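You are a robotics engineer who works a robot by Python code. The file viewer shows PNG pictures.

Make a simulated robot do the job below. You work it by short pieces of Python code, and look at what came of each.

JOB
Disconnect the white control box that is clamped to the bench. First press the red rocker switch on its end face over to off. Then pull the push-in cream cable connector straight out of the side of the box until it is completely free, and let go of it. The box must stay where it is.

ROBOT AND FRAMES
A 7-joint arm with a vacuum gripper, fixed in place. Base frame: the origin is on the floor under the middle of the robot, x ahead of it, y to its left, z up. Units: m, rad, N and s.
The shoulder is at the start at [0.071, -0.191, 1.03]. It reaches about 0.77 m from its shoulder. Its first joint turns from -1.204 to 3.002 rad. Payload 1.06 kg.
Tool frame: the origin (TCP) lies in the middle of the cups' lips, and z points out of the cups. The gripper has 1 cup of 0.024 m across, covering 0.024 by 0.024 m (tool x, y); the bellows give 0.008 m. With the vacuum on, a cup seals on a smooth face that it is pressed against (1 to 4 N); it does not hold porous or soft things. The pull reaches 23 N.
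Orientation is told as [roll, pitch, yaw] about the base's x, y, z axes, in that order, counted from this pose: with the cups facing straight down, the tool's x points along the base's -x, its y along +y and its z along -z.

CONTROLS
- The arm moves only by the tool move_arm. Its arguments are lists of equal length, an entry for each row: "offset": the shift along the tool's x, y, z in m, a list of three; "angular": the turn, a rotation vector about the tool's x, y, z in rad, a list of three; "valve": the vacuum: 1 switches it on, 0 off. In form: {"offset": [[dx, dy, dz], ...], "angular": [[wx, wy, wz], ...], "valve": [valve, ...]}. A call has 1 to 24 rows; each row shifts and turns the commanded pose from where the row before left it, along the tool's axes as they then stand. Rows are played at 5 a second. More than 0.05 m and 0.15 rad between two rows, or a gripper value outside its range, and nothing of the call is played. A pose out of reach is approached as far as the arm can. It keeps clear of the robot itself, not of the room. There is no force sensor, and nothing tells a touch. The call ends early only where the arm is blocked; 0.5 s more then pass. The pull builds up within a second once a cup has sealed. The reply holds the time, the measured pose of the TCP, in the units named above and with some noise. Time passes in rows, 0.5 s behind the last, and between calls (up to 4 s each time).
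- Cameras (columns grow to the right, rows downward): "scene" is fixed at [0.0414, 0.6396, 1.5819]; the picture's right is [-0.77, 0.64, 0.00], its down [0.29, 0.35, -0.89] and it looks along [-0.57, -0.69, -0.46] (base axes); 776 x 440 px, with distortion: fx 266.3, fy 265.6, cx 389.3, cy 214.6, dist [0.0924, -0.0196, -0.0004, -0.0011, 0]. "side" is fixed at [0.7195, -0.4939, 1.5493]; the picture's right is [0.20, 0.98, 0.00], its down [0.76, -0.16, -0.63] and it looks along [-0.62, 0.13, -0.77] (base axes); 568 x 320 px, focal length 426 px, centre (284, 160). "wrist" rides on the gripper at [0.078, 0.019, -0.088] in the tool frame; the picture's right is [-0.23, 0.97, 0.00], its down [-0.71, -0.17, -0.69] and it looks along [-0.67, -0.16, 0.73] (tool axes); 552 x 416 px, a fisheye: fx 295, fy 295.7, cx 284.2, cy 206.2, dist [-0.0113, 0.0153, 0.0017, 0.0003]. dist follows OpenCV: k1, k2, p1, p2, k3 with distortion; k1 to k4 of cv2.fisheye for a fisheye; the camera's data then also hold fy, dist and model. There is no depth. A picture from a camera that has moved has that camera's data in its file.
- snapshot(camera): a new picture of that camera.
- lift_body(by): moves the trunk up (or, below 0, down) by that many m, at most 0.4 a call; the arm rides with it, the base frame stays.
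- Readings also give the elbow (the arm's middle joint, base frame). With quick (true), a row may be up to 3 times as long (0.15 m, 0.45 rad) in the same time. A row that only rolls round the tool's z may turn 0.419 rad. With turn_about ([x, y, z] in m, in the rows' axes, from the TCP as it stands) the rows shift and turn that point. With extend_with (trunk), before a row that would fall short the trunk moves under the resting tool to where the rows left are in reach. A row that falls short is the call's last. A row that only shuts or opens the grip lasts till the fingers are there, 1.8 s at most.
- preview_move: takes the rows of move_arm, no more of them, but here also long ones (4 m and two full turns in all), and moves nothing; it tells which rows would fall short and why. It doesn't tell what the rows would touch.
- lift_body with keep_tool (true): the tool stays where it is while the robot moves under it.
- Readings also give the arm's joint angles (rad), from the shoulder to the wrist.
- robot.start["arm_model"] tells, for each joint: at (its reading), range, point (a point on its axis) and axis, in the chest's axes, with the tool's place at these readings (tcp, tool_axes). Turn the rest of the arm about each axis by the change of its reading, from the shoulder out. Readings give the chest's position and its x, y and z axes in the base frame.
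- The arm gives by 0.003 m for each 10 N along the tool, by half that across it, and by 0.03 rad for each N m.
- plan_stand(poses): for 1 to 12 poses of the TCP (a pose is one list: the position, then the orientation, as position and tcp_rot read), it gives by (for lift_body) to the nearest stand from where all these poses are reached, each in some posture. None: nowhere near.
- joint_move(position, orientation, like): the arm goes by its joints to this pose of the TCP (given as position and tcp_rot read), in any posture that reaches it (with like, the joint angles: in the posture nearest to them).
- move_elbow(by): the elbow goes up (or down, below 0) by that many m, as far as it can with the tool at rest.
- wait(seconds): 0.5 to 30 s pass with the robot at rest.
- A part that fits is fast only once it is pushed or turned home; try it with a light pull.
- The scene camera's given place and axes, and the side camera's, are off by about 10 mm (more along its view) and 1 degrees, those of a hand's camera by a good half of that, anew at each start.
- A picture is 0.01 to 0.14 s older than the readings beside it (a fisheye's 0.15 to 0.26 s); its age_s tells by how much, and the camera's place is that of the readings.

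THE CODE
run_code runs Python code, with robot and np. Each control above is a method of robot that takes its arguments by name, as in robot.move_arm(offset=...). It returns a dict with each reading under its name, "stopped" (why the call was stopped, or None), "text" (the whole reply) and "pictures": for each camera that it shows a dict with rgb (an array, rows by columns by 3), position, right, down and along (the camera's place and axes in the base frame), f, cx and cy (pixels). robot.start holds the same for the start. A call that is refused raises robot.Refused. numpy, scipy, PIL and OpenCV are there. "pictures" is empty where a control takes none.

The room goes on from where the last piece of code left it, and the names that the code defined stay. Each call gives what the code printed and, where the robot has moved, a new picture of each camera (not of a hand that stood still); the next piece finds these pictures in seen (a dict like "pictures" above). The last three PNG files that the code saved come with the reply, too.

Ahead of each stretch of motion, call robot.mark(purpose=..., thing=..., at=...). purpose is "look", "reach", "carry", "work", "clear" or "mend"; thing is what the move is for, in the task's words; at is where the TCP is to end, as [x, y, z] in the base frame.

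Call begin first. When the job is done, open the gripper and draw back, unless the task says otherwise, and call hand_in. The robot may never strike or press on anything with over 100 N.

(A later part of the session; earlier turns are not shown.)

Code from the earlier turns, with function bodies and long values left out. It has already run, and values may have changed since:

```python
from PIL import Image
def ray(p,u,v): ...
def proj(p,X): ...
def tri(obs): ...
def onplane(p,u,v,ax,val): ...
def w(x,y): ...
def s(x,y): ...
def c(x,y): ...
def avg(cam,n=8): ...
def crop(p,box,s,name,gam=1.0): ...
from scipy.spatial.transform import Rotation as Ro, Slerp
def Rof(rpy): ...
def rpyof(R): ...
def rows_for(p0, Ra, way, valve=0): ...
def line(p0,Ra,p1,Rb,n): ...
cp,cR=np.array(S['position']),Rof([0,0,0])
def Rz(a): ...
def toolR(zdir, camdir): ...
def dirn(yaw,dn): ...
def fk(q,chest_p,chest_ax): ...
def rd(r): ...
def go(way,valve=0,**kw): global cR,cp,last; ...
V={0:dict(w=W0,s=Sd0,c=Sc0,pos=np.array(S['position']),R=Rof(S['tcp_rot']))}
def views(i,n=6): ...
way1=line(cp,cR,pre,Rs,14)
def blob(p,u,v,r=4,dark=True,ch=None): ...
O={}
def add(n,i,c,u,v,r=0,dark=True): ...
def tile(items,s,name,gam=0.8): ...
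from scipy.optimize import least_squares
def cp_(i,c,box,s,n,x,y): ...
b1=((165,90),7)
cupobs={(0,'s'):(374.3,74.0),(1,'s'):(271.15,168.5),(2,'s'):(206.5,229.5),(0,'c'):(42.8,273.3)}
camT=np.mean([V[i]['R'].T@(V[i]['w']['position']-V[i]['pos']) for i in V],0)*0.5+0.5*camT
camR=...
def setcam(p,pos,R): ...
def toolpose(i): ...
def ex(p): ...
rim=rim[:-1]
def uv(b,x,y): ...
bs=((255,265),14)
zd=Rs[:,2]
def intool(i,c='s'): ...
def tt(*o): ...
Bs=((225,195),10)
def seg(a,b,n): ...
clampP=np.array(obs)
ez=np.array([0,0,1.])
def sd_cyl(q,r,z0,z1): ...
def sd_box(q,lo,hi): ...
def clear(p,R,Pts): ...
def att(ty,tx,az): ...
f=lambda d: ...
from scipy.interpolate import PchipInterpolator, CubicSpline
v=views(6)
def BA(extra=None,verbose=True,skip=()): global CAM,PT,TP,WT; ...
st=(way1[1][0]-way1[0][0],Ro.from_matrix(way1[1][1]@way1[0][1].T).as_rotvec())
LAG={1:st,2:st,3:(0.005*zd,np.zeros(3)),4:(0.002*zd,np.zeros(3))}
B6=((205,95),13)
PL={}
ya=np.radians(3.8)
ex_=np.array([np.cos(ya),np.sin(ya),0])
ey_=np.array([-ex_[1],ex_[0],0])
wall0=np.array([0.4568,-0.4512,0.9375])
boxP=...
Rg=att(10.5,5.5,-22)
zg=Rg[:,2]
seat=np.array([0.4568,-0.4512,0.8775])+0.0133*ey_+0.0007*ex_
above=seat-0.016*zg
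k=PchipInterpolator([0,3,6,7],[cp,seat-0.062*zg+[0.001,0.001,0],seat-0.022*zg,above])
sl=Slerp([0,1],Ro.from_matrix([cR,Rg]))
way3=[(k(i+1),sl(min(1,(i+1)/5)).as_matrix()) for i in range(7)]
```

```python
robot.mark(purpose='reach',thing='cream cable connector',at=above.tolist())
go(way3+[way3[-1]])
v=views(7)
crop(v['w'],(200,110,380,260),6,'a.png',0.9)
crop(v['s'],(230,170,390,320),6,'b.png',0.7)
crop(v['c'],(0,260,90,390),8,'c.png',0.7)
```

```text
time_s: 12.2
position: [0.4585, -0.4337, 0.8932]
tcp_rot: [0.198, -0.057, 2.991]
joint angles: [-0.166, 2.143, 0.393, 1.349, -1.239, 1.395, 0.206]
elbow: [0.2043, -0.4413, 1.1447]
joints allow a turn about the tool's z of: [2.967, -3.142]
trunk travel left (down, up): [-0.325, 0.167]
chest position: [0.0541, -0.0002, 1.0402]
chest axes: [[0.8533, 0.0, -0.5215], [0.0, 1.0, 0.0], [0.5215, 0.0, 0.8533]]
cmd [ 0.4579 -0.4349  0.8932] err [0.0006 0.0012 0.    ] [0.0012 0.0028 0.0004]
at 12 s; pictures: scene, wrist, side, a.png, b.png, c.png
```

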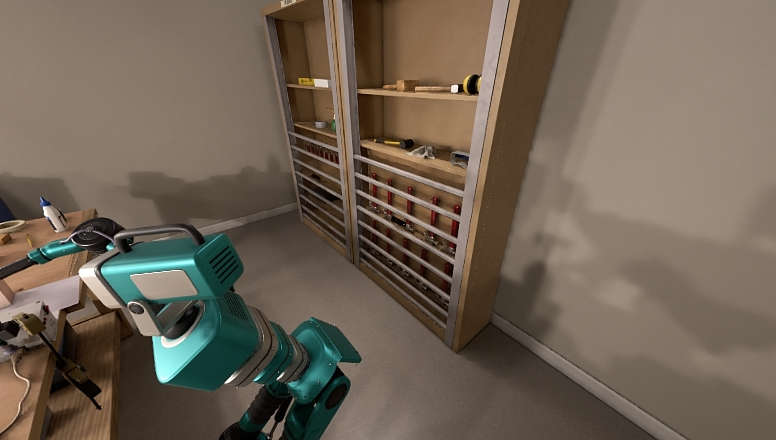

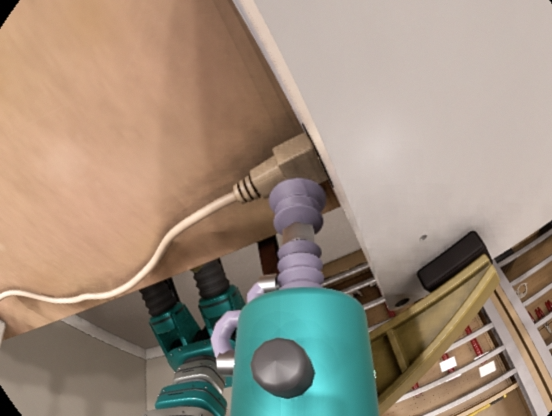

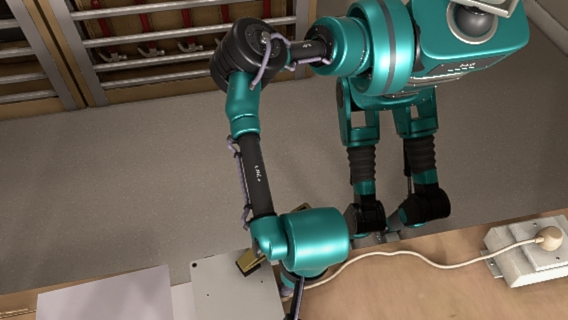

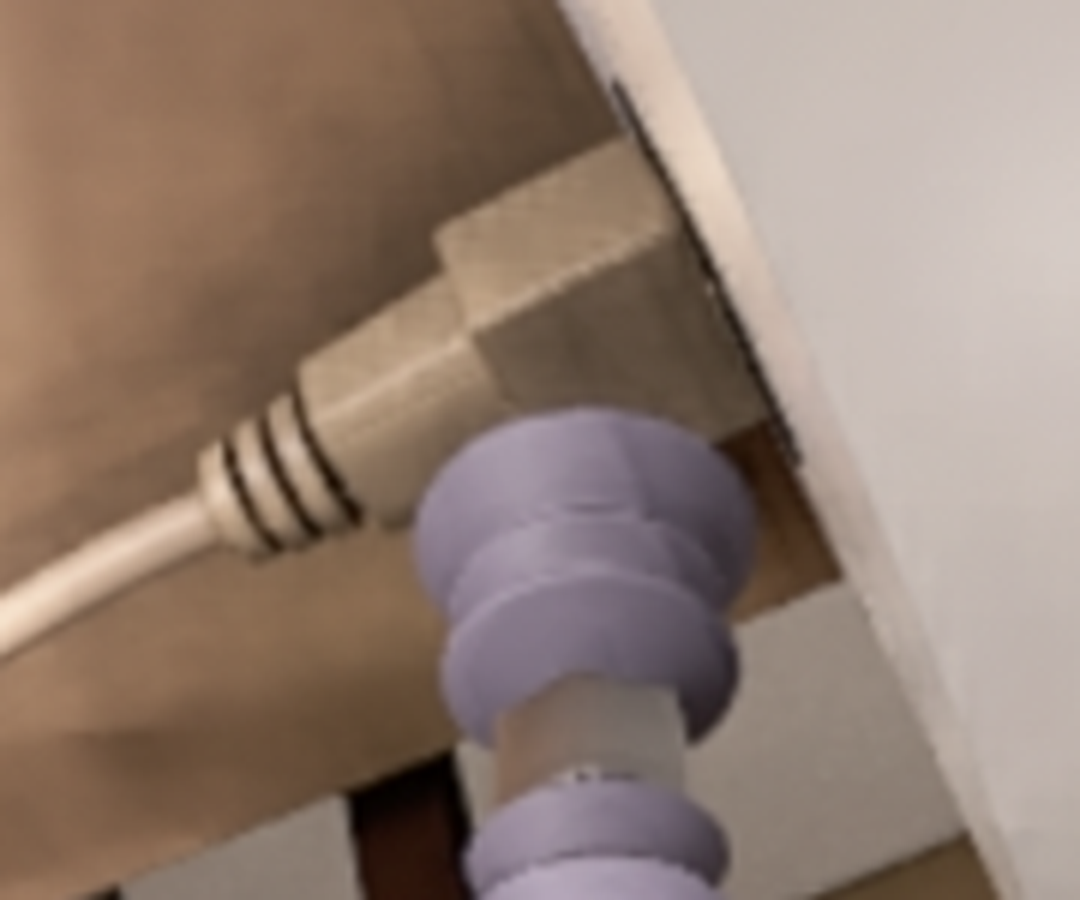

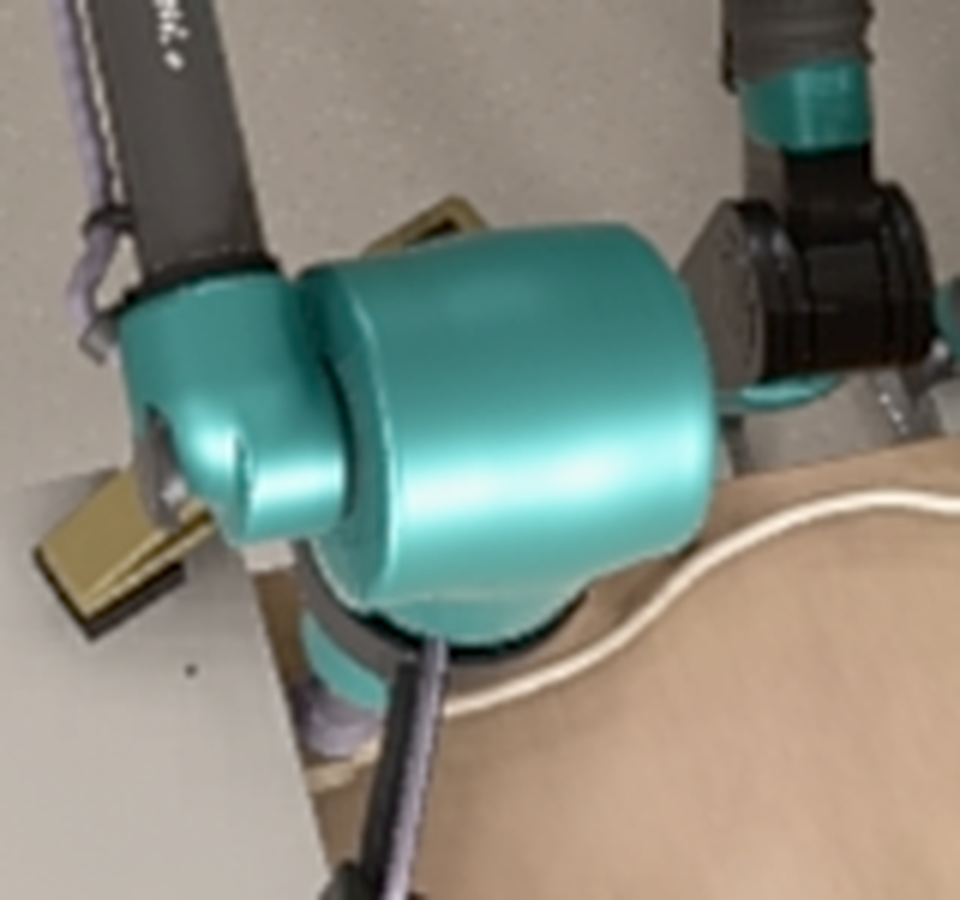

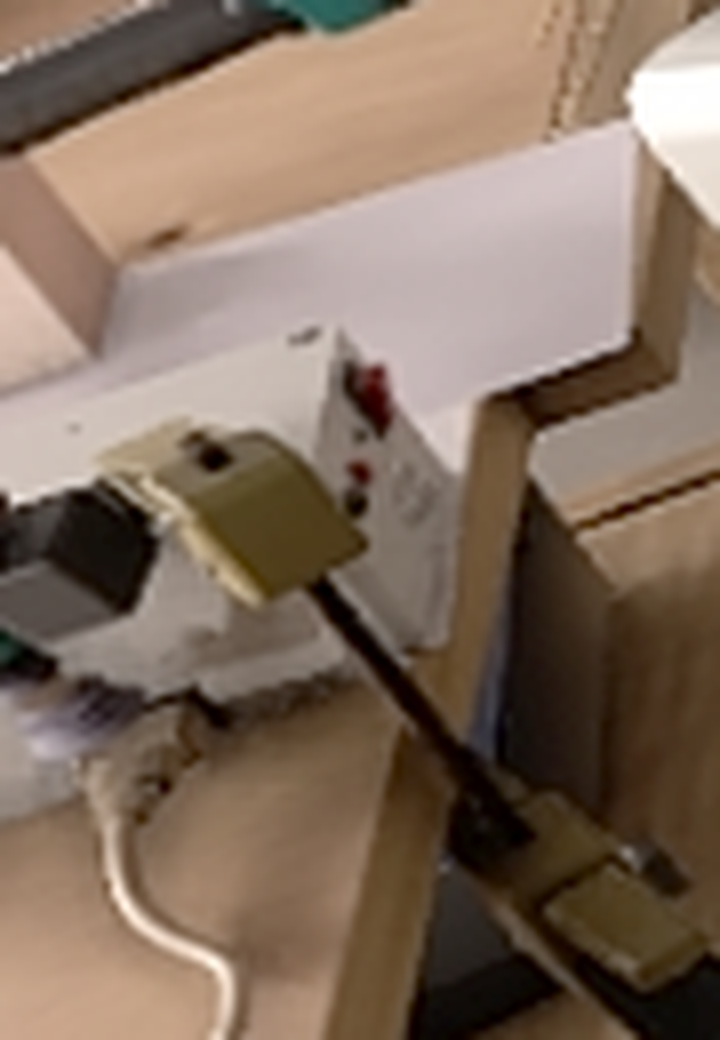

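```python
B7=((200,110),6)
add('d2',7,'w',423,237,5);add('s2',7,'w',402.5,302,0)
for nm,a,b,c_,d_ in [('pOm',(578,605),(676,160),(425,262),None),('pOp',(598,268),(765,180),(462,445),(472,332)),('pIm',(875,592),(617,262),None,(772,412)),('pIp',(898,258),(712,278),None,(676,228)),('pLow',(555,182),None,None,(432,235)),('bezp',(948,205),(733,297),None,None)]:
    cp_(6,'w',*B6,nm,*a)
    if b: cp_(1,'w',*b1,nm,*b)
    if c_: cp_(0,'s',*bs,nm,*c_)
    if d_: cp_(7,'w',*B7,nm,*d_)
BA(ex)
print(TP[7][0]-cp)
ctr=(PT['pOm']+PT['pOp']+PT['pIm']+PT['pIp'])/4;print(ctr)
land=TP[7][0]+TP[7][1][:,2]*(ctr[2]-TP[7][0][2])/TP[7][1][2,2];print(land,(land-ctr)@ex_,(land-ctr)@ey_,(land-(PT['pIm']+PT['pIp'])/2)@ey_)
print('wall',[ (land-onplane(CAM[7,'w'],*uv(B7,*q),2,z))@ey_ for q,z in(((655,0),.9375),((800,355),.9375),((1040,880),.9375),((560,0),.857),((842,580),.857),((803,465),.8805))])
```

```text
s1 (6, 'w') [-1.3363 -0.2277]
bzTR (2, 'w') [-0.8738 -0.2008]
bar (0, 'w') [0.1799 1.2297]
bar (0, 's') [ 0.6049 -1.2207]
bar (1, 'w') [-1.0971 -0.4023]
bar (0, 'c') [-1.1374 -1.1854]
cup (0, 's') [ 0.0072 -0.1216]
cup (1, 's') [1.1197 0.2427]
cup (2, 's') [-0.2485  0.1579]
cup (0, 'c') [0.1252 0.0975]
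30.926423628213385 [ 0.0067 -0.0036 -0.007  -0.0006 -0.0015 -0.0113  0.0006  0.0037 -0.0066
 -0.0034 -0.0002 -0.0021 -0.0103 -0.0059 -0.003   0.003   0.0083  0.0018
  0.0002  0.1716]
s1 [ 0.4141 -0.5675  0.9373] [0.0008 0.0007 0.0008]
s2 [ 0.4082 -0.4618  0.9369] [0.0007 0.0004 0.0008]
s3 [ 0.5743 -0.4525  0.937 ] [0.0018 0.0012 0.001 ]
led [ 0.4021 -0.5183  0.9164] [0.001  0.0006 0.0005]
blk [ 0.4    -0.4795  0.9132] [0.001  0.0005 0.0006]
red [ 0.4012 -0.4986  0.9133] [0.001  0.0005 0.0006]
d1 [ 0.4646 -0.5517  0.9371] [0.0007 0.0007 0.0008]
O [ 0.3973 -0.5446  0.9127] [0.0012 0.0009 0.0006]
I [ 0.3998 -0.5447  0.923 ] [0.0013 0.0009 0.0007]
bzBL [ 0.4037 -0.5337  0.9026] [0.0012 0.0008 0.0006]
bzTL [ 0.4032 -0.5334  0.9302] [0.0011 0.0008 0.0005]
bzTR [ 0.405  -0.5551  0.9303] [0.001  0.0008 0.0005]
d2 [ 0.4601 -0.4714  0.937 ] [0.0006 0.0004 0.0008]
bar [ 0.3895 -0.3949  1.0024] [0.002  0.0011 0.0017]
s4 [ 0.5809 -0.5579  0.9364] [0.0012 0.0021 0.0018]
d3 [ 0.5446 -0.547   0.9369] [0.0009 0.0015 0.0014]
rv1 [ 0.4008 -0.3913  0.9601] [0.0021 0.0005 0.0022]
rv2 [ 0.4024 -0.3913  0.9826] [0.0017 0.0005 0.0017]
pOm [ 0.4457 -0.4326  0.8771] [0.0006 0.0005 0.0011]
pOp [ 0.4667 -0.4316  0.8769] [0.0006 0.0004 0.0011]
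pIm [ 0.4467 -0.451   0.8772] [0.0006 0.0004 0.001 ]
pIp [ 0.4682 -0.4492  0.8774] [0.0006 0.0004 0.001 ]
pLow [ 0.4683 -0.4312  0.865 ] [0.0008 0.0004 0.0015]
bezp [ 0.4723 -0.4506  0.8801] [0.0006 0.0005 0.0011]
[0.0006 0.0009 0.0019]
[ 0.4568 -0.4411  0.8772]
[ 0.457  -0.4374  0.8772] 0.0004611821507165894 0.0037265631624815777 0.01273182485193855
wall [np.float64(0.014816858819610425), np.float64(0.014218106954388106), np.float64(0.015107442899563808), np.float64(0.012645452426388128), np.float64(0.012269278868696075), np.float64(0.01338414396352131)]
at 12 s; pictures: none, as the robot has not moved
```

```python
press=seat+0.0065*zg
robot.mark(purpose='reach',thing='cream cable connector',at=press.tolist())
w4=[(seat-0.007*zg,Rg),(seat-0.001*zg,Rg),(seat+0.003*zg,Rg),(press,Rg)]+[(press,Rg)]*4
go(w4,valve=[0,1,1,1,1,1,1,1])
v=views(8)
crop(v['w'],(200,130,380,290),6,'a.png',0.9)
crop(v['c'],(0,300,60,380),10,'c.png',0.7)
```

```text
time_s: 13.8
position: [0.4565, -0.438, 0.8737]
tcp_rot: [0.194, -0.049, 2.994]
joint angles: [-0.199, 2.128, 0.384, 1.356, -1.25, 1.346, 0.206]
elbow: [0.2043, -0.4396, 1.1344]
joints allow a turn about the tool's z of: [2.967, -3.142]
trunk travel left (down, up): [-0.325, 0.167]
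chest position: [0.0523, -0.0, 1.0403]
chest axes: [[0.8537, -0.0003, -0.5208], [0.0, 1.0, -0.0005], [0.5208, 0.0005, 0.8537]]
cmd [ 0.4561 -0.4391  0.8711] err [0.0004 0.0011 0.0026] [ 0.004  -0.0057  0.0032]
at 14 s; pictures: scene, wrist, side, a.png, c.png
```

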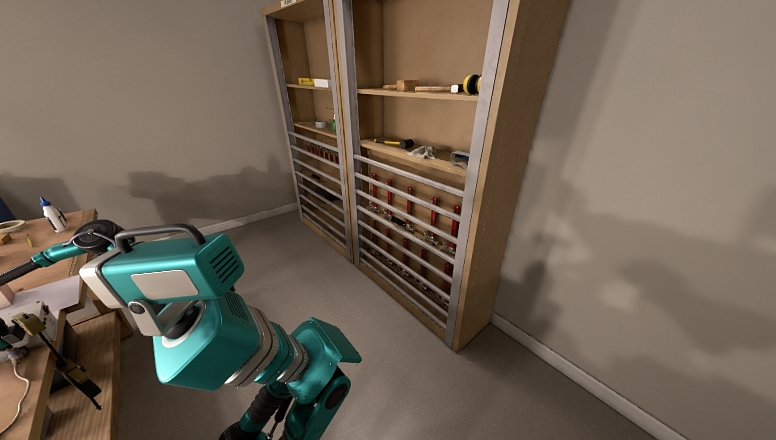

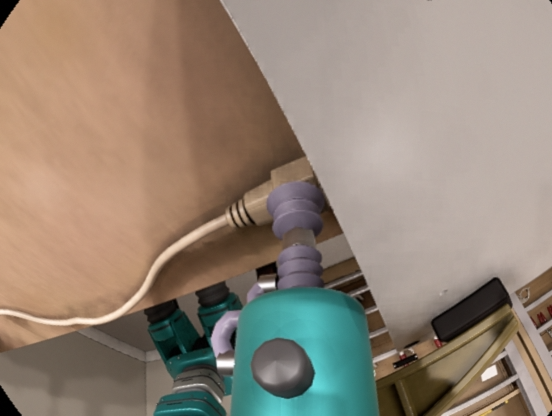

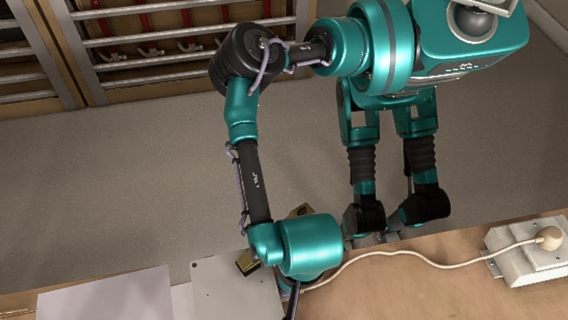

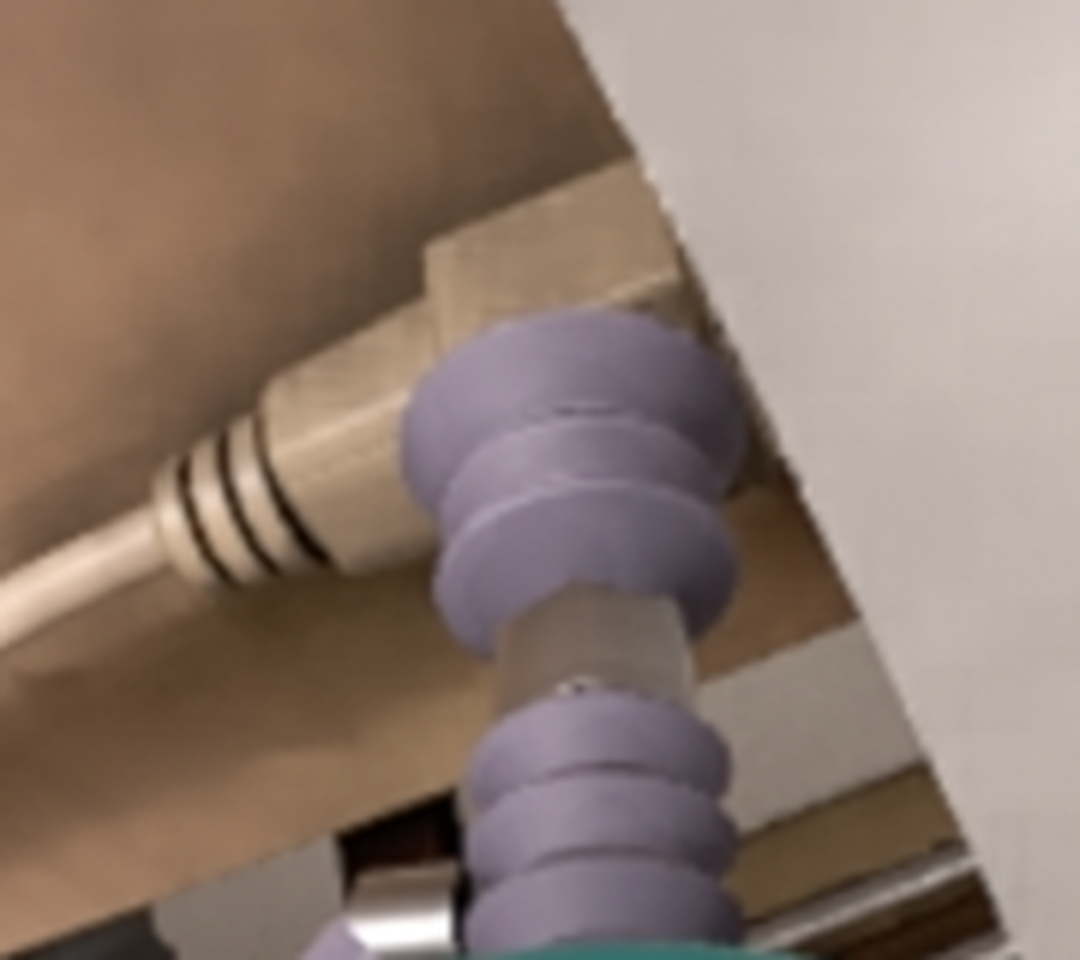

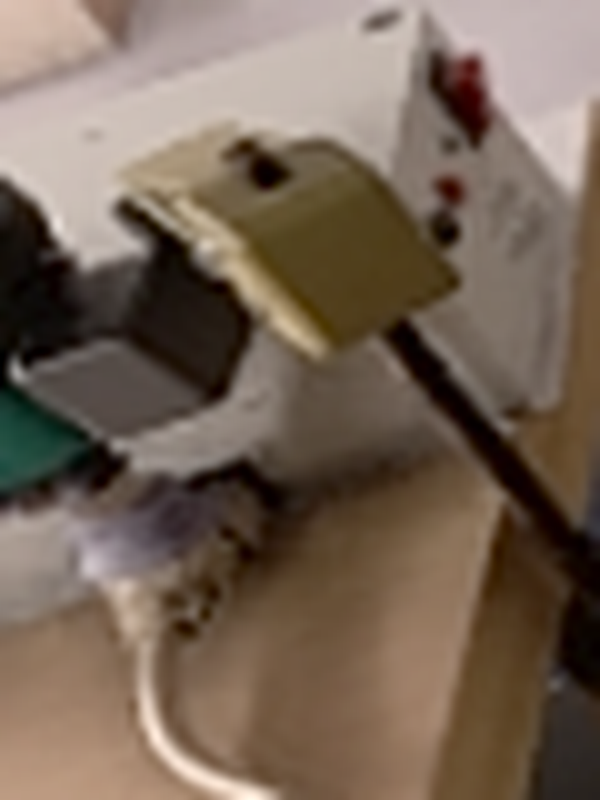

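```python
robot.mark(purpose='work',thing='cream cable connector',at=(press+0.010*ey_).tolist())
w5=[(press+d_*ey_,Rg) for d_ in (0.002,0.0045,0.007,0.010,0.010)]
go(w5,valve=1)
v=views(9)
crop(v['w'],(200,130,380,290),6,'a.png',0.9)
crop(v['c'],(0,300,60,380),10,'c.png',0.7)
```

```text
time_s: 14.9
position: [0.4553, -0.4334, 0.8721]
tcp_rot: [0.198, -0.051, 2.99]
joint angles: [-0.197, 2.135, 0.38, 1.379, -1.253, 1.34, 0.234]
elbow: [0.2069, -0.4441, 1.1361]
joints allow a turn about the tool's z of: [2.967, -3.142]
trunk travel left (down, up): [-0.325, 0.167]
chest position: [0.055, -0.0002, 1.0395]
chest axes: [[0.8533, 0.0004, -0.5214], [0.0, 1.0, 0.0009], [0.5214, -0.0008, 0.8533]]
cmd [ 0.4554 -0.4291  0.8711] err [-0.0001 -0.0043  0.001 ] [ 0.0003 -0.0031 -0.0006]
at 15 s; pictures: scene, wrist, side, a.png, c.png
```

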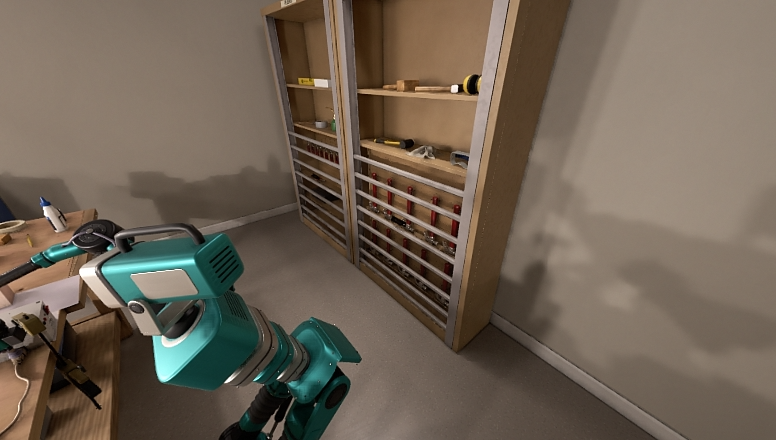

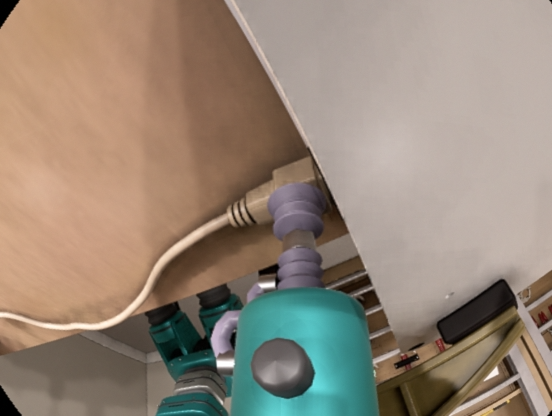

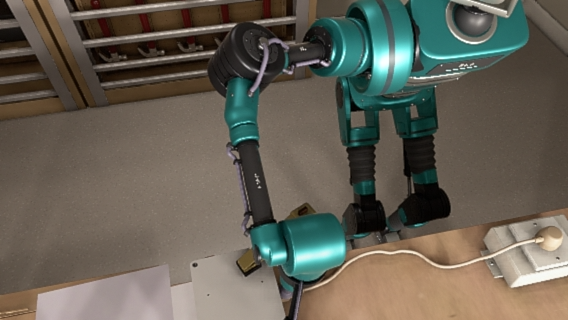

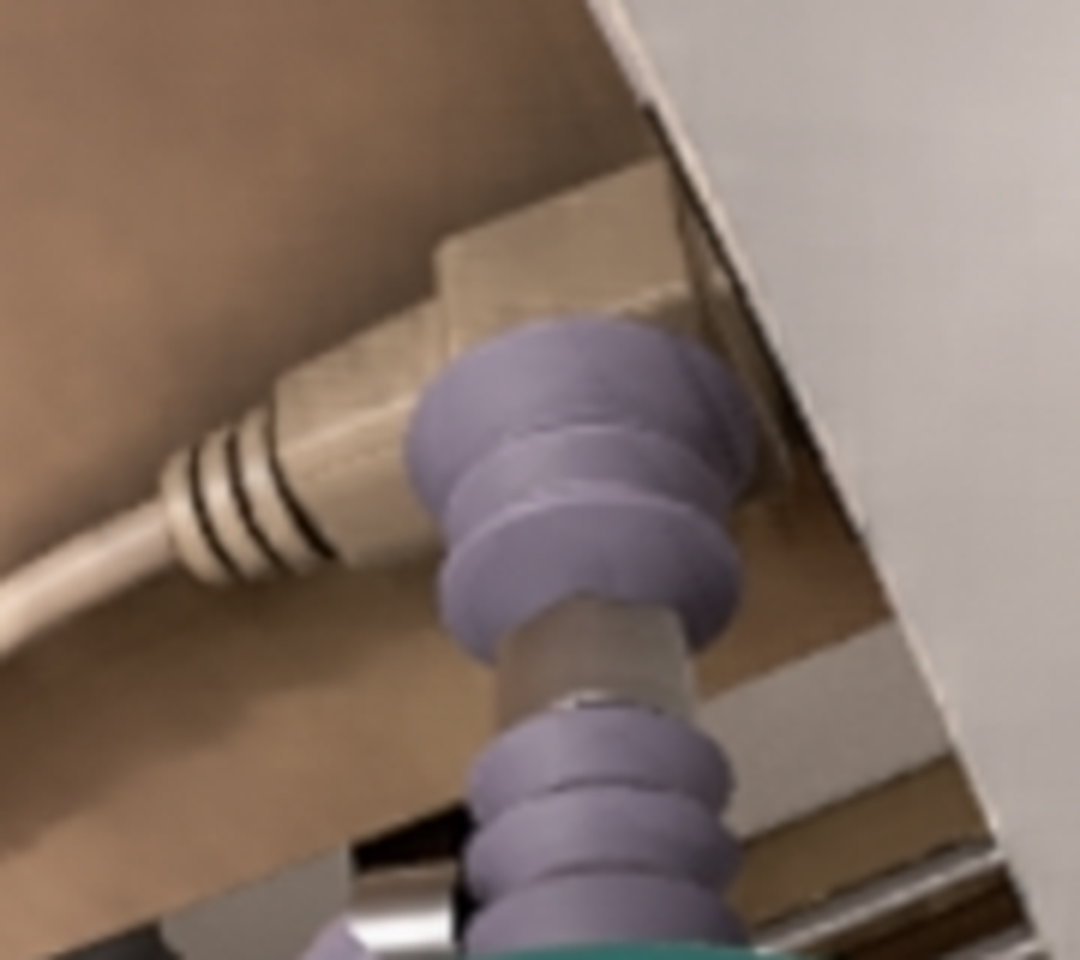

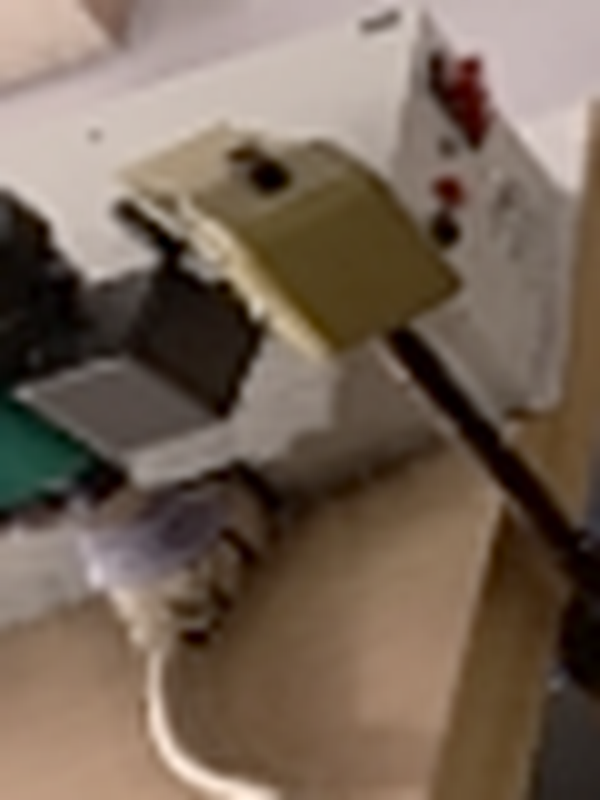

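```python
ds=[0.013,0.016,0.019,0.022,0.025,0.028,0.031,0.031]
w6=[(press+d_*ey_+ez*min(0.0015,(d_-0.010)*0.12),Rg) for d_ in ds]
robot.mark(purpose='work',thing='cream cable connector',at=w6[-1][0].tolist())
go(w6,valve=1)
v=views(10)
crop(v['w'],(200,130,400,290),6,'a.png',0.9)
crop(v['c'],(0,300,60,380),10,'c.png',0.7)
```

```text
time_s: 16.7
position: [0.4539, -0.4074, 0.8737]
tcp_rot: [0.197, -0.056, 2.992]
joint angles: [-0.195, 2.166, 0.389, 1.438, -1.241, 1.333, 0.305]
elbow: [0.213, -0.4362, 1.1419]
joints allow a turn about the tool's z of: [2.967, -3.316]
trunk travel left (down, up): [-0.325, 0.167]
chest position: [0.0545, -0.0009, 1.0405]
chest axes: [[0.8532, 0.0, -0.5215], [0.0, 1.0, 0.0], [0.5215, 0.0, 0.8532]]
cmd [ 0.454  -0.4082  0.8726] err [-0.0001  0.0008  0.0011] [0.0021 0.0017 0.0013]
at 17 s; pictures: scene, wrist, side, a.png, c.png
```

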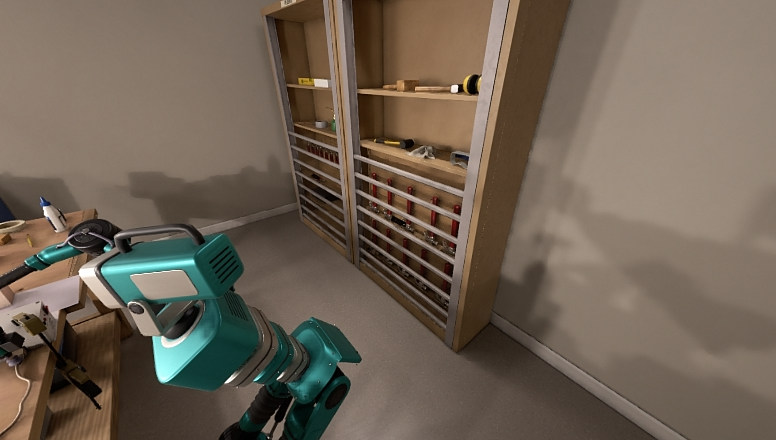

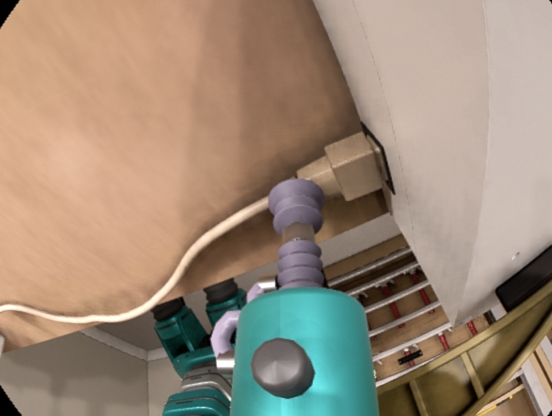

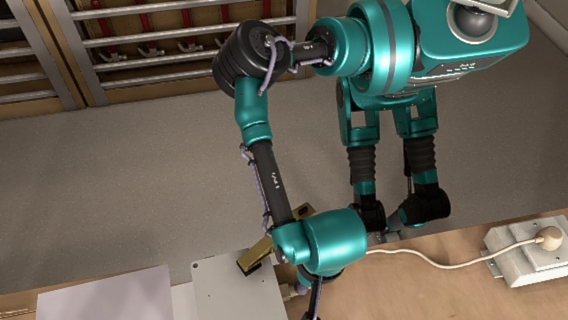

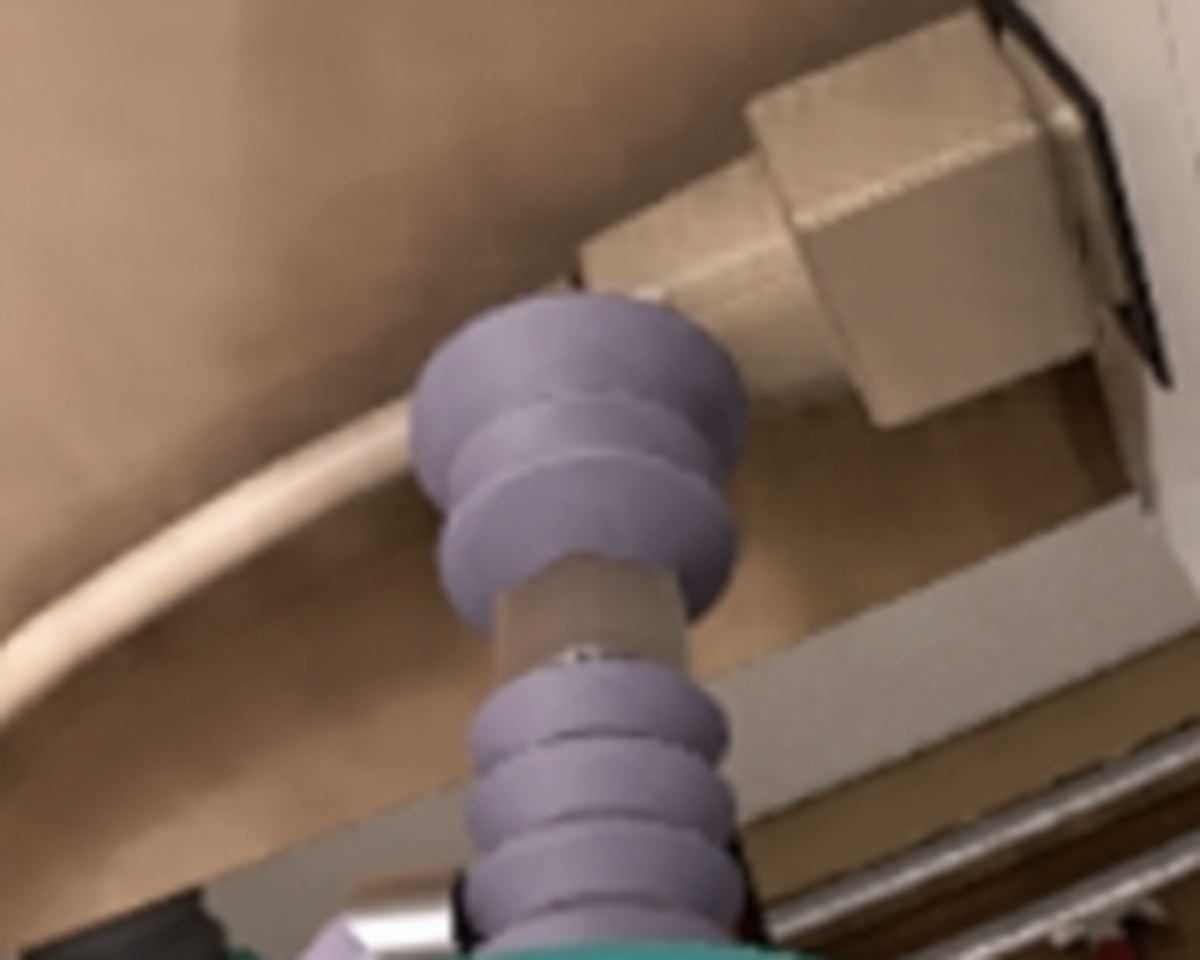

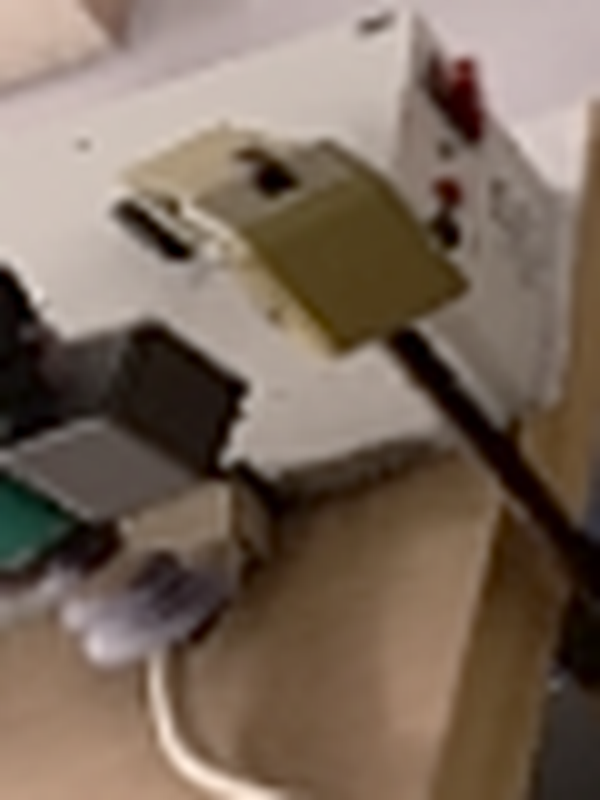

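```python
def wcam(i):
    p,R=toolpose(i);return setcam(V[i]['w'],p+R@WT['position'],R@np.array([WT[k] for k in('right','down','along')]).T)
for i in (0,5,7,8,9,10):
    print(i,np.array(blob(V[i]['s'],194,264.5,3)),np.array(blob(V[i]['s'],207.4,294.5,2)),np.array(blob(V[i]['s'],496,276,3)))
B10=((200,130),6)
c10=wcam(10)
print('d2',onplane(c10,*blob(V[10]['w'],516,256,5),2,0.937),PT['d2'])
for nm,q in dict(pOp=(800,225),pOm=(880,428),pIp=(1040,125),pIm=(1098,343)).items():
    X=onplane(c10,*uv(B10,*q),2,0.8772);print(nm,X,X-PT[nm])
print('bez',onplane(c10,*uv(B10,1098,105),2,0.8801),PT['bezp'],onplane(c10,*uv(B10,1172,388),2,0.8801))
crop(V[10]['w'],(320,110,410,210),10,'a.png',0.9)
im=np.hstack([V[i]['s']['rgb'][195:320,180:320] for i in(0,10)]);Image.fromarray(im).resize((280*4,125*4),Image.LANCZOS).save('b.png')
im=np.hstack([V[i]['w']['rgb'][160:300,250:350] for i in(7,8,9,10)]);Image.fromarray(im).resize((400*4,140*4),Image.LANCZOS).save('c.png')
```

```text
0 [194.0047 264.5787] [207.3967 294.5446] [502.0552 278.3407]
5 [193.9153 264.6602] [207.481  294.6231] [502.261  278.5874]
7 [193.949  264.6204] [207.4282 294.5519] [502.1106 278.4196]
8 [193.896  264.6586] [207.2545 294.6604] [502.1011 278.4182]
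9 [194.4468 264.6101] [207.7723 294.5364] [502.1264 278.4031]
10 [194.7838 265.3928] [208.59   295.2851] [502.1477 278.3604]
d2 [ 0.4553 -0.4725  0.937 ] [ 0.4601 -0.4714  0.937 ]
pOp [ 0.4675 -0.4272  0.8772] [0.0009 0.0045 0.0003]
pOm [ 0.4462 -0.428   0.8772] [0.0005 0.0046 0.0001]
pIp [ 0.4675 -0.4447  0.8772] [-0.0007  0.0044 -0.0002]
pIm [ 0.4453 -0.4459  0.8772] [-0.0014  0.0051  0.    ]
bez [ 0.4697 -0.448   0.8801] [ 0.4723 -0.4506  0.8801] [ 0.4405 -0.4503  0.8801]
at 17 s; pictures: a.png, b.png, c.png
```

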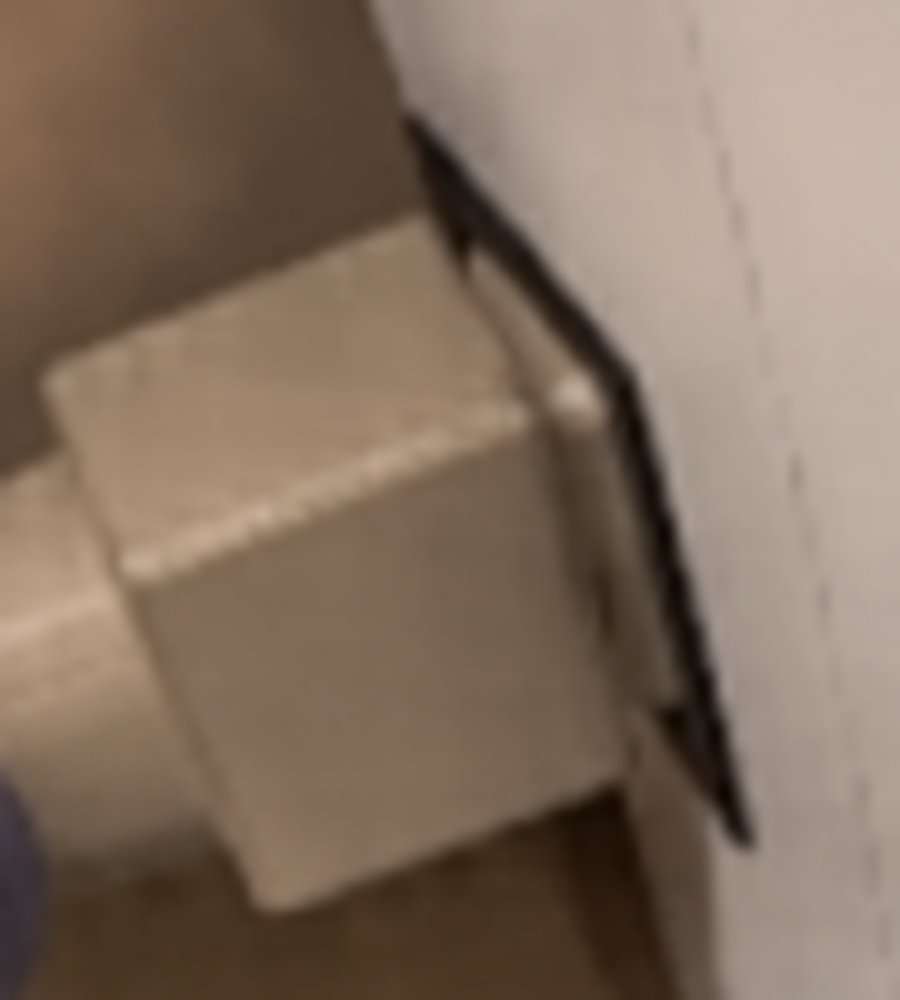

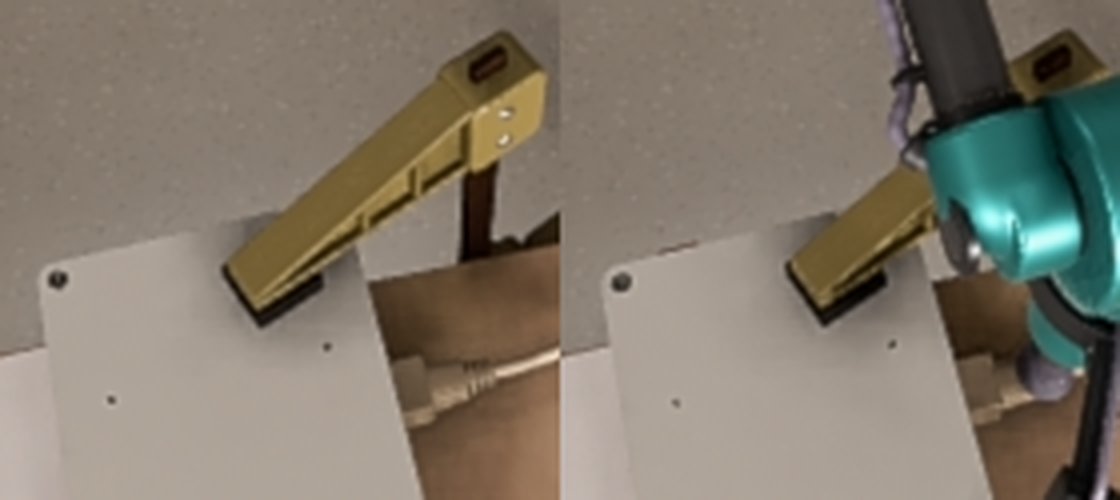

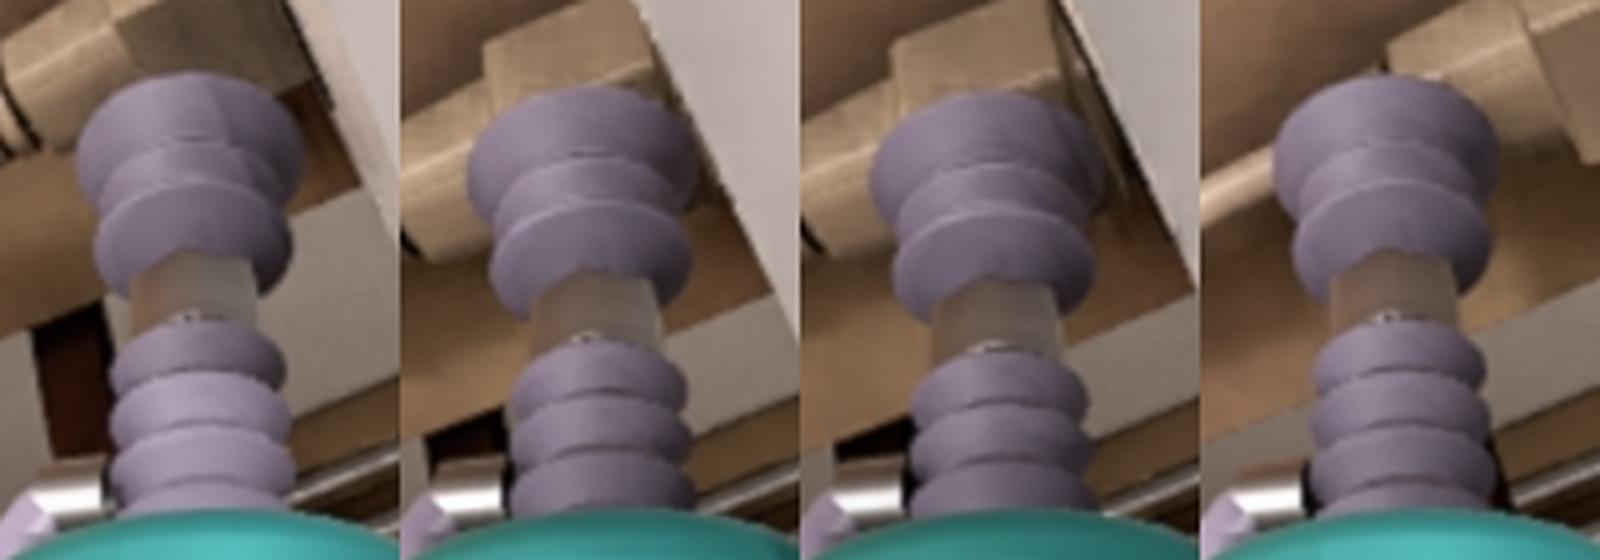

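```python
def boxpose(i):
    c=CAM[0,'s'];A=[];B=[]
    for q,r in(((194,264.5),3),((207.6,294.6),2),((261.6,281.2),2)):
        A.append(onplane(c,*blob(V[0]['s'],*q,r),2,.937)[:2]);B.append(onplane(c,*blob(V[i]['s'],*q,r),2,.937)[:2])
    A,B=np.array(A),np.array(B);a,b=A-A.mean(0),B-B.mean(0)
    th=np.arctan2((a[:,0]*b[:,1]-a[:,1]*b[:,0]).sum(),(a*b).sum())
    return np.degrees(th),(B-A)*1000
for i in(7,9,10): print(i,boxpose(i))
ya=np.radians(3.8+boxpose(10)[0]);ex_=np.array([np.cos(ya),np.sin(ya),0]);ey_=np.array([-ex_[1],ex_[0],0])
seat2=np.array([0.4558,-0.4358,0.8765])
hov=seat2-0.009*zg
robot.mark(purpose='mend',thing='cream cable connector',at=hov.tolist())
w7=[(cp+[0,0,0.001],Rg),(cp+[0,-0.001,0.009],Rg),((cp+hov)/2+[0,0,0.007],Rg),(hov+[0,0.003,0.001],Rg),(hov,Rg),(hov,Rg)]
go(w7,valve=0)
v=views(11)
crop(v['w'],(200,130,380,290),6,'a.png',0.9)
```

```text
7 (np.float64(0.035798877701811734), array([[ 0.0519, -0.088 ],
       [ 0.0201,  0.044 ],
       [ 0.0426,  0.056 ]]))
9 (np.float64(0.07409329521031335), array([[ 0.1855,  0.6579],
       [ 0.0963,  0.5375],
       [-0.0579,  0.5695]]))
10 (np.float64(1.218644637522026), array([[ 1.5765,  1.0732],
       [ 1.452 ,  1.6058],
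       [-0.5635,  2.1067]]))
time_s: 18.3
position: [0.4558, -0.434, 0.8849]
tcp_rot: [0.197, -0.056, 2.992]
joint angles: [-0.169, 2.143, 0.375, 1.363, -1.237, 1.37, 0.213]
elbow: [0.2052, -0.4396, 1.1421]
joints allow a turn about the tool's z of: [2.967, -3.142]
trunk travel left (down, up): [-0.325, 0.167]
chest position: [0.0544, -0.0009, 1.0405]
chest axes: [[0.8533, 0.0, -0.5215], [0.0, 1.0, 0.0], [0.5215, 0.0, 0.8533]]
cmd [ 0.4565 -0.4341  0.8853] err [-0.0007  0.0001 -0.0004] [0.0021 0.0017 0.0013]
at 18 s; pictures: scene, wrist, side, a.png
```

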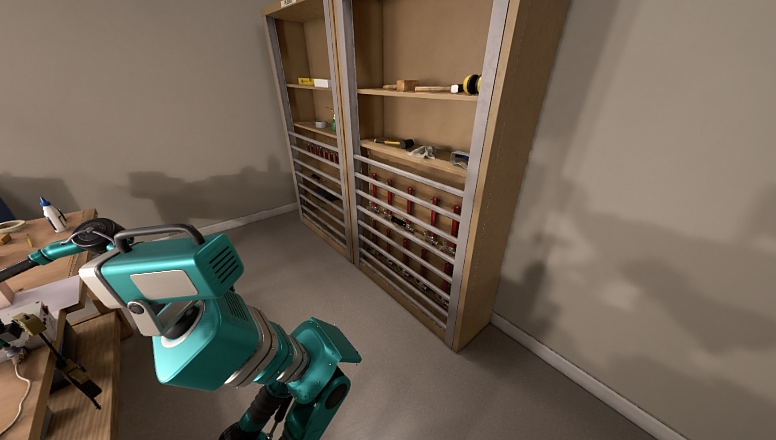

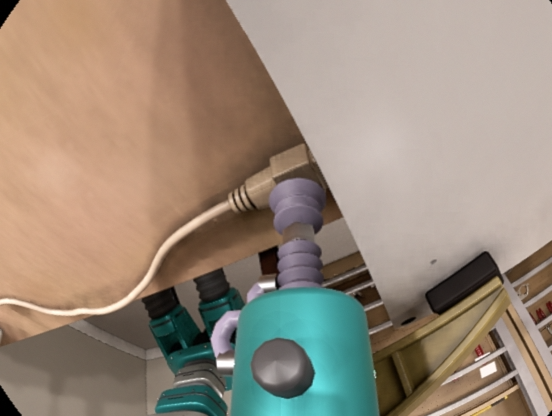

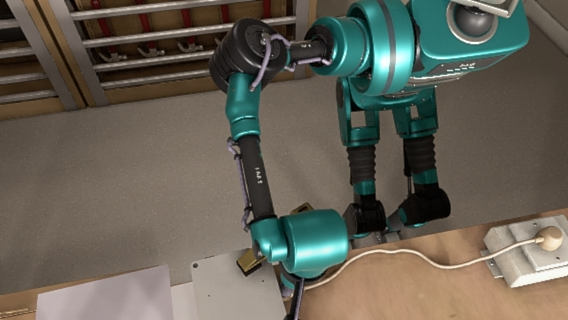

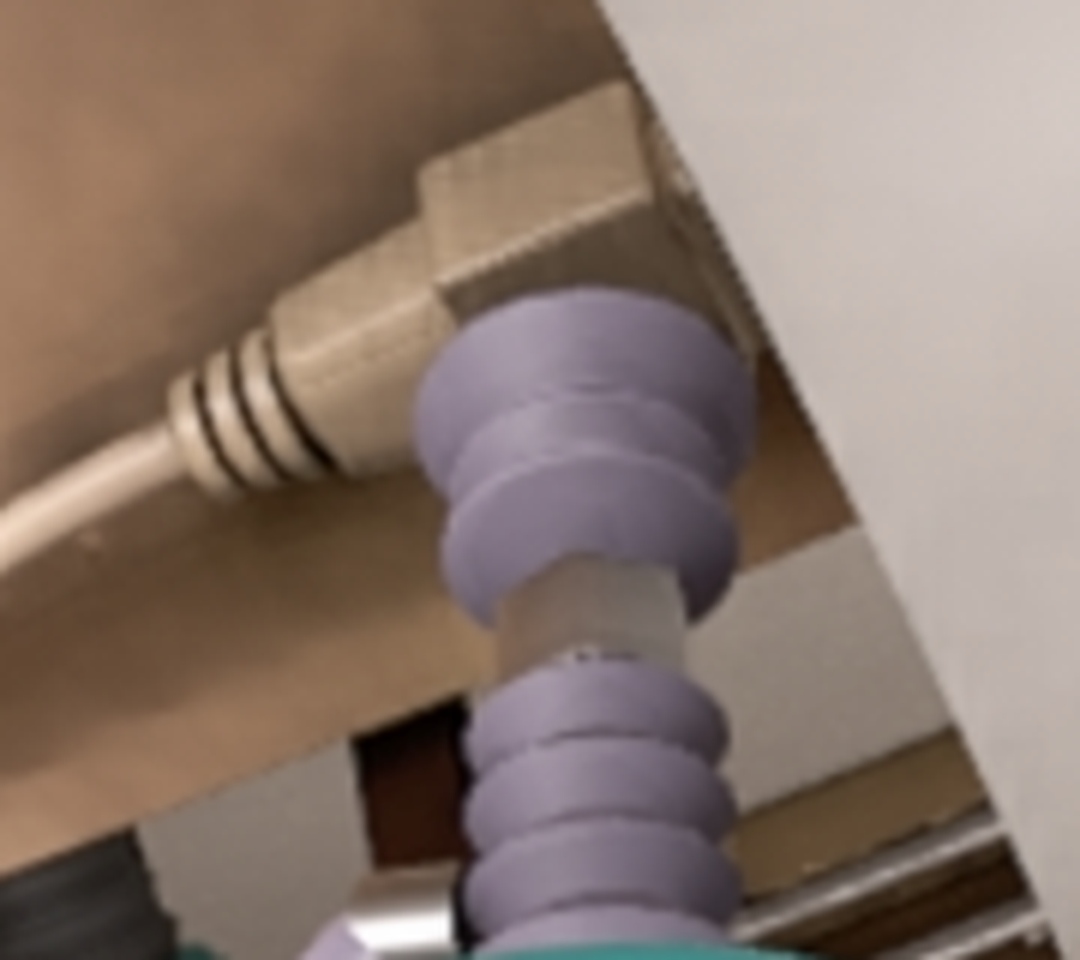

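```python
def onpl(c,u,v,p0,n):
    o,d=ray(c,u,v);return o+d*((p0-o)@n)/(d@n)
B11=((200,130),6);B10b=((320,110),10)
cs_={7:(B7,[(472,332),(676,228),(432,235),(627,134)]),9:(B11,[(452,380),(692,285),(436,243),(663,156)]),10:(B10b,[(132,570),(530,412),(42,375),(420,212)]),11:(B11,[(440,288),(652,192),(418,168),(627,76)])}
for i,(B,q) in cs_.items():
    y_=np.radians(3.8 if i<10 else 5.0);a=np.array([np.cos(y_),np.sin(y_),0]);b=np.array([-a[1],a[0],0])
    c=wcam(i);X=[onpl(c,*uv(B,*k),np.array([0.4675,-0.44,0]),a) for k in q]
    Y=np.array([[x@b,x[2]] for x in X]);print(i,Y.ravel())
    an=lambda d:np.degrees(np.arctan2(d[1],d[0]))
    print('  pitch top %.1f bottom %.1f  outer %.1f inner %.1f'%(an(Y[0]-Y[1]),an(Y[2]-Y[3]),an(Y[0]-Y[2])-90,an(Y[1]-Y[3])-90))
c=wcam(11);print(boxpose(11))
print('wall',[onplane(c,*uv(B11,*q),2,.937) for q in((597,0),(860,525),(1060,950))])
print([onplane(c,*uv(B11,*q),2,.8765) for q in((440,288),(652,192))])
im=np.hstack([V[i]['c']['rgb'][335:375,0:40] for i in(0,7,11)]);Image.fromarray((255*(im/255.)**.7).astype(np.uint8)).resize((120*12,40*12),Image.LANCZOS).save('c.png')
```

```text
7 [-0.462   0.8754 -0.4794  0.8752 -0.4612  0.8608 -0.4794  0.8605]
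  pitch top 0.7 bottom 0.8  outer 3.0 inner 0.2
9 [-0.4569  0.8743 -0.4742  0.8765 -0.4584  0.8597 -0.4761  0.8627]
  pitch top -7.1 bottom -9.4  outer -5.8 inner -7.8
10 [-0.4664  0.8756 -0.4835  0.8778 -0.467   0.8615 -0.485   0.8631]
  pitch top -7.4 bottom -5.3  outer -2.6 inner -6.1
11 [-0.4673  0.8771 -0.4841  0.8785 -0.4681  0.8622 -0.486   0.8644]
  pitch top -4.9 bottom -7.0  outer -3.2 inner -7.8
(np.float64(1.1688262102306564), array([[ 1.5203,  1.2297],
       [ 1.4553,  1.5872],
       [-0.5902,  2.0893]]))
wall [array([ 0.521 , -0.4448,  0.937 ]), array([ 0.4972, -0.4464,  0.937 ]), array([ 0.4571, -0.4495,  0.937 ])]
[array([ 0.466 , -0.4282,  0.8765]), array([ 0.4664, -0.445 ,  0.8765])]
at 18 s; pictures: c.png
```

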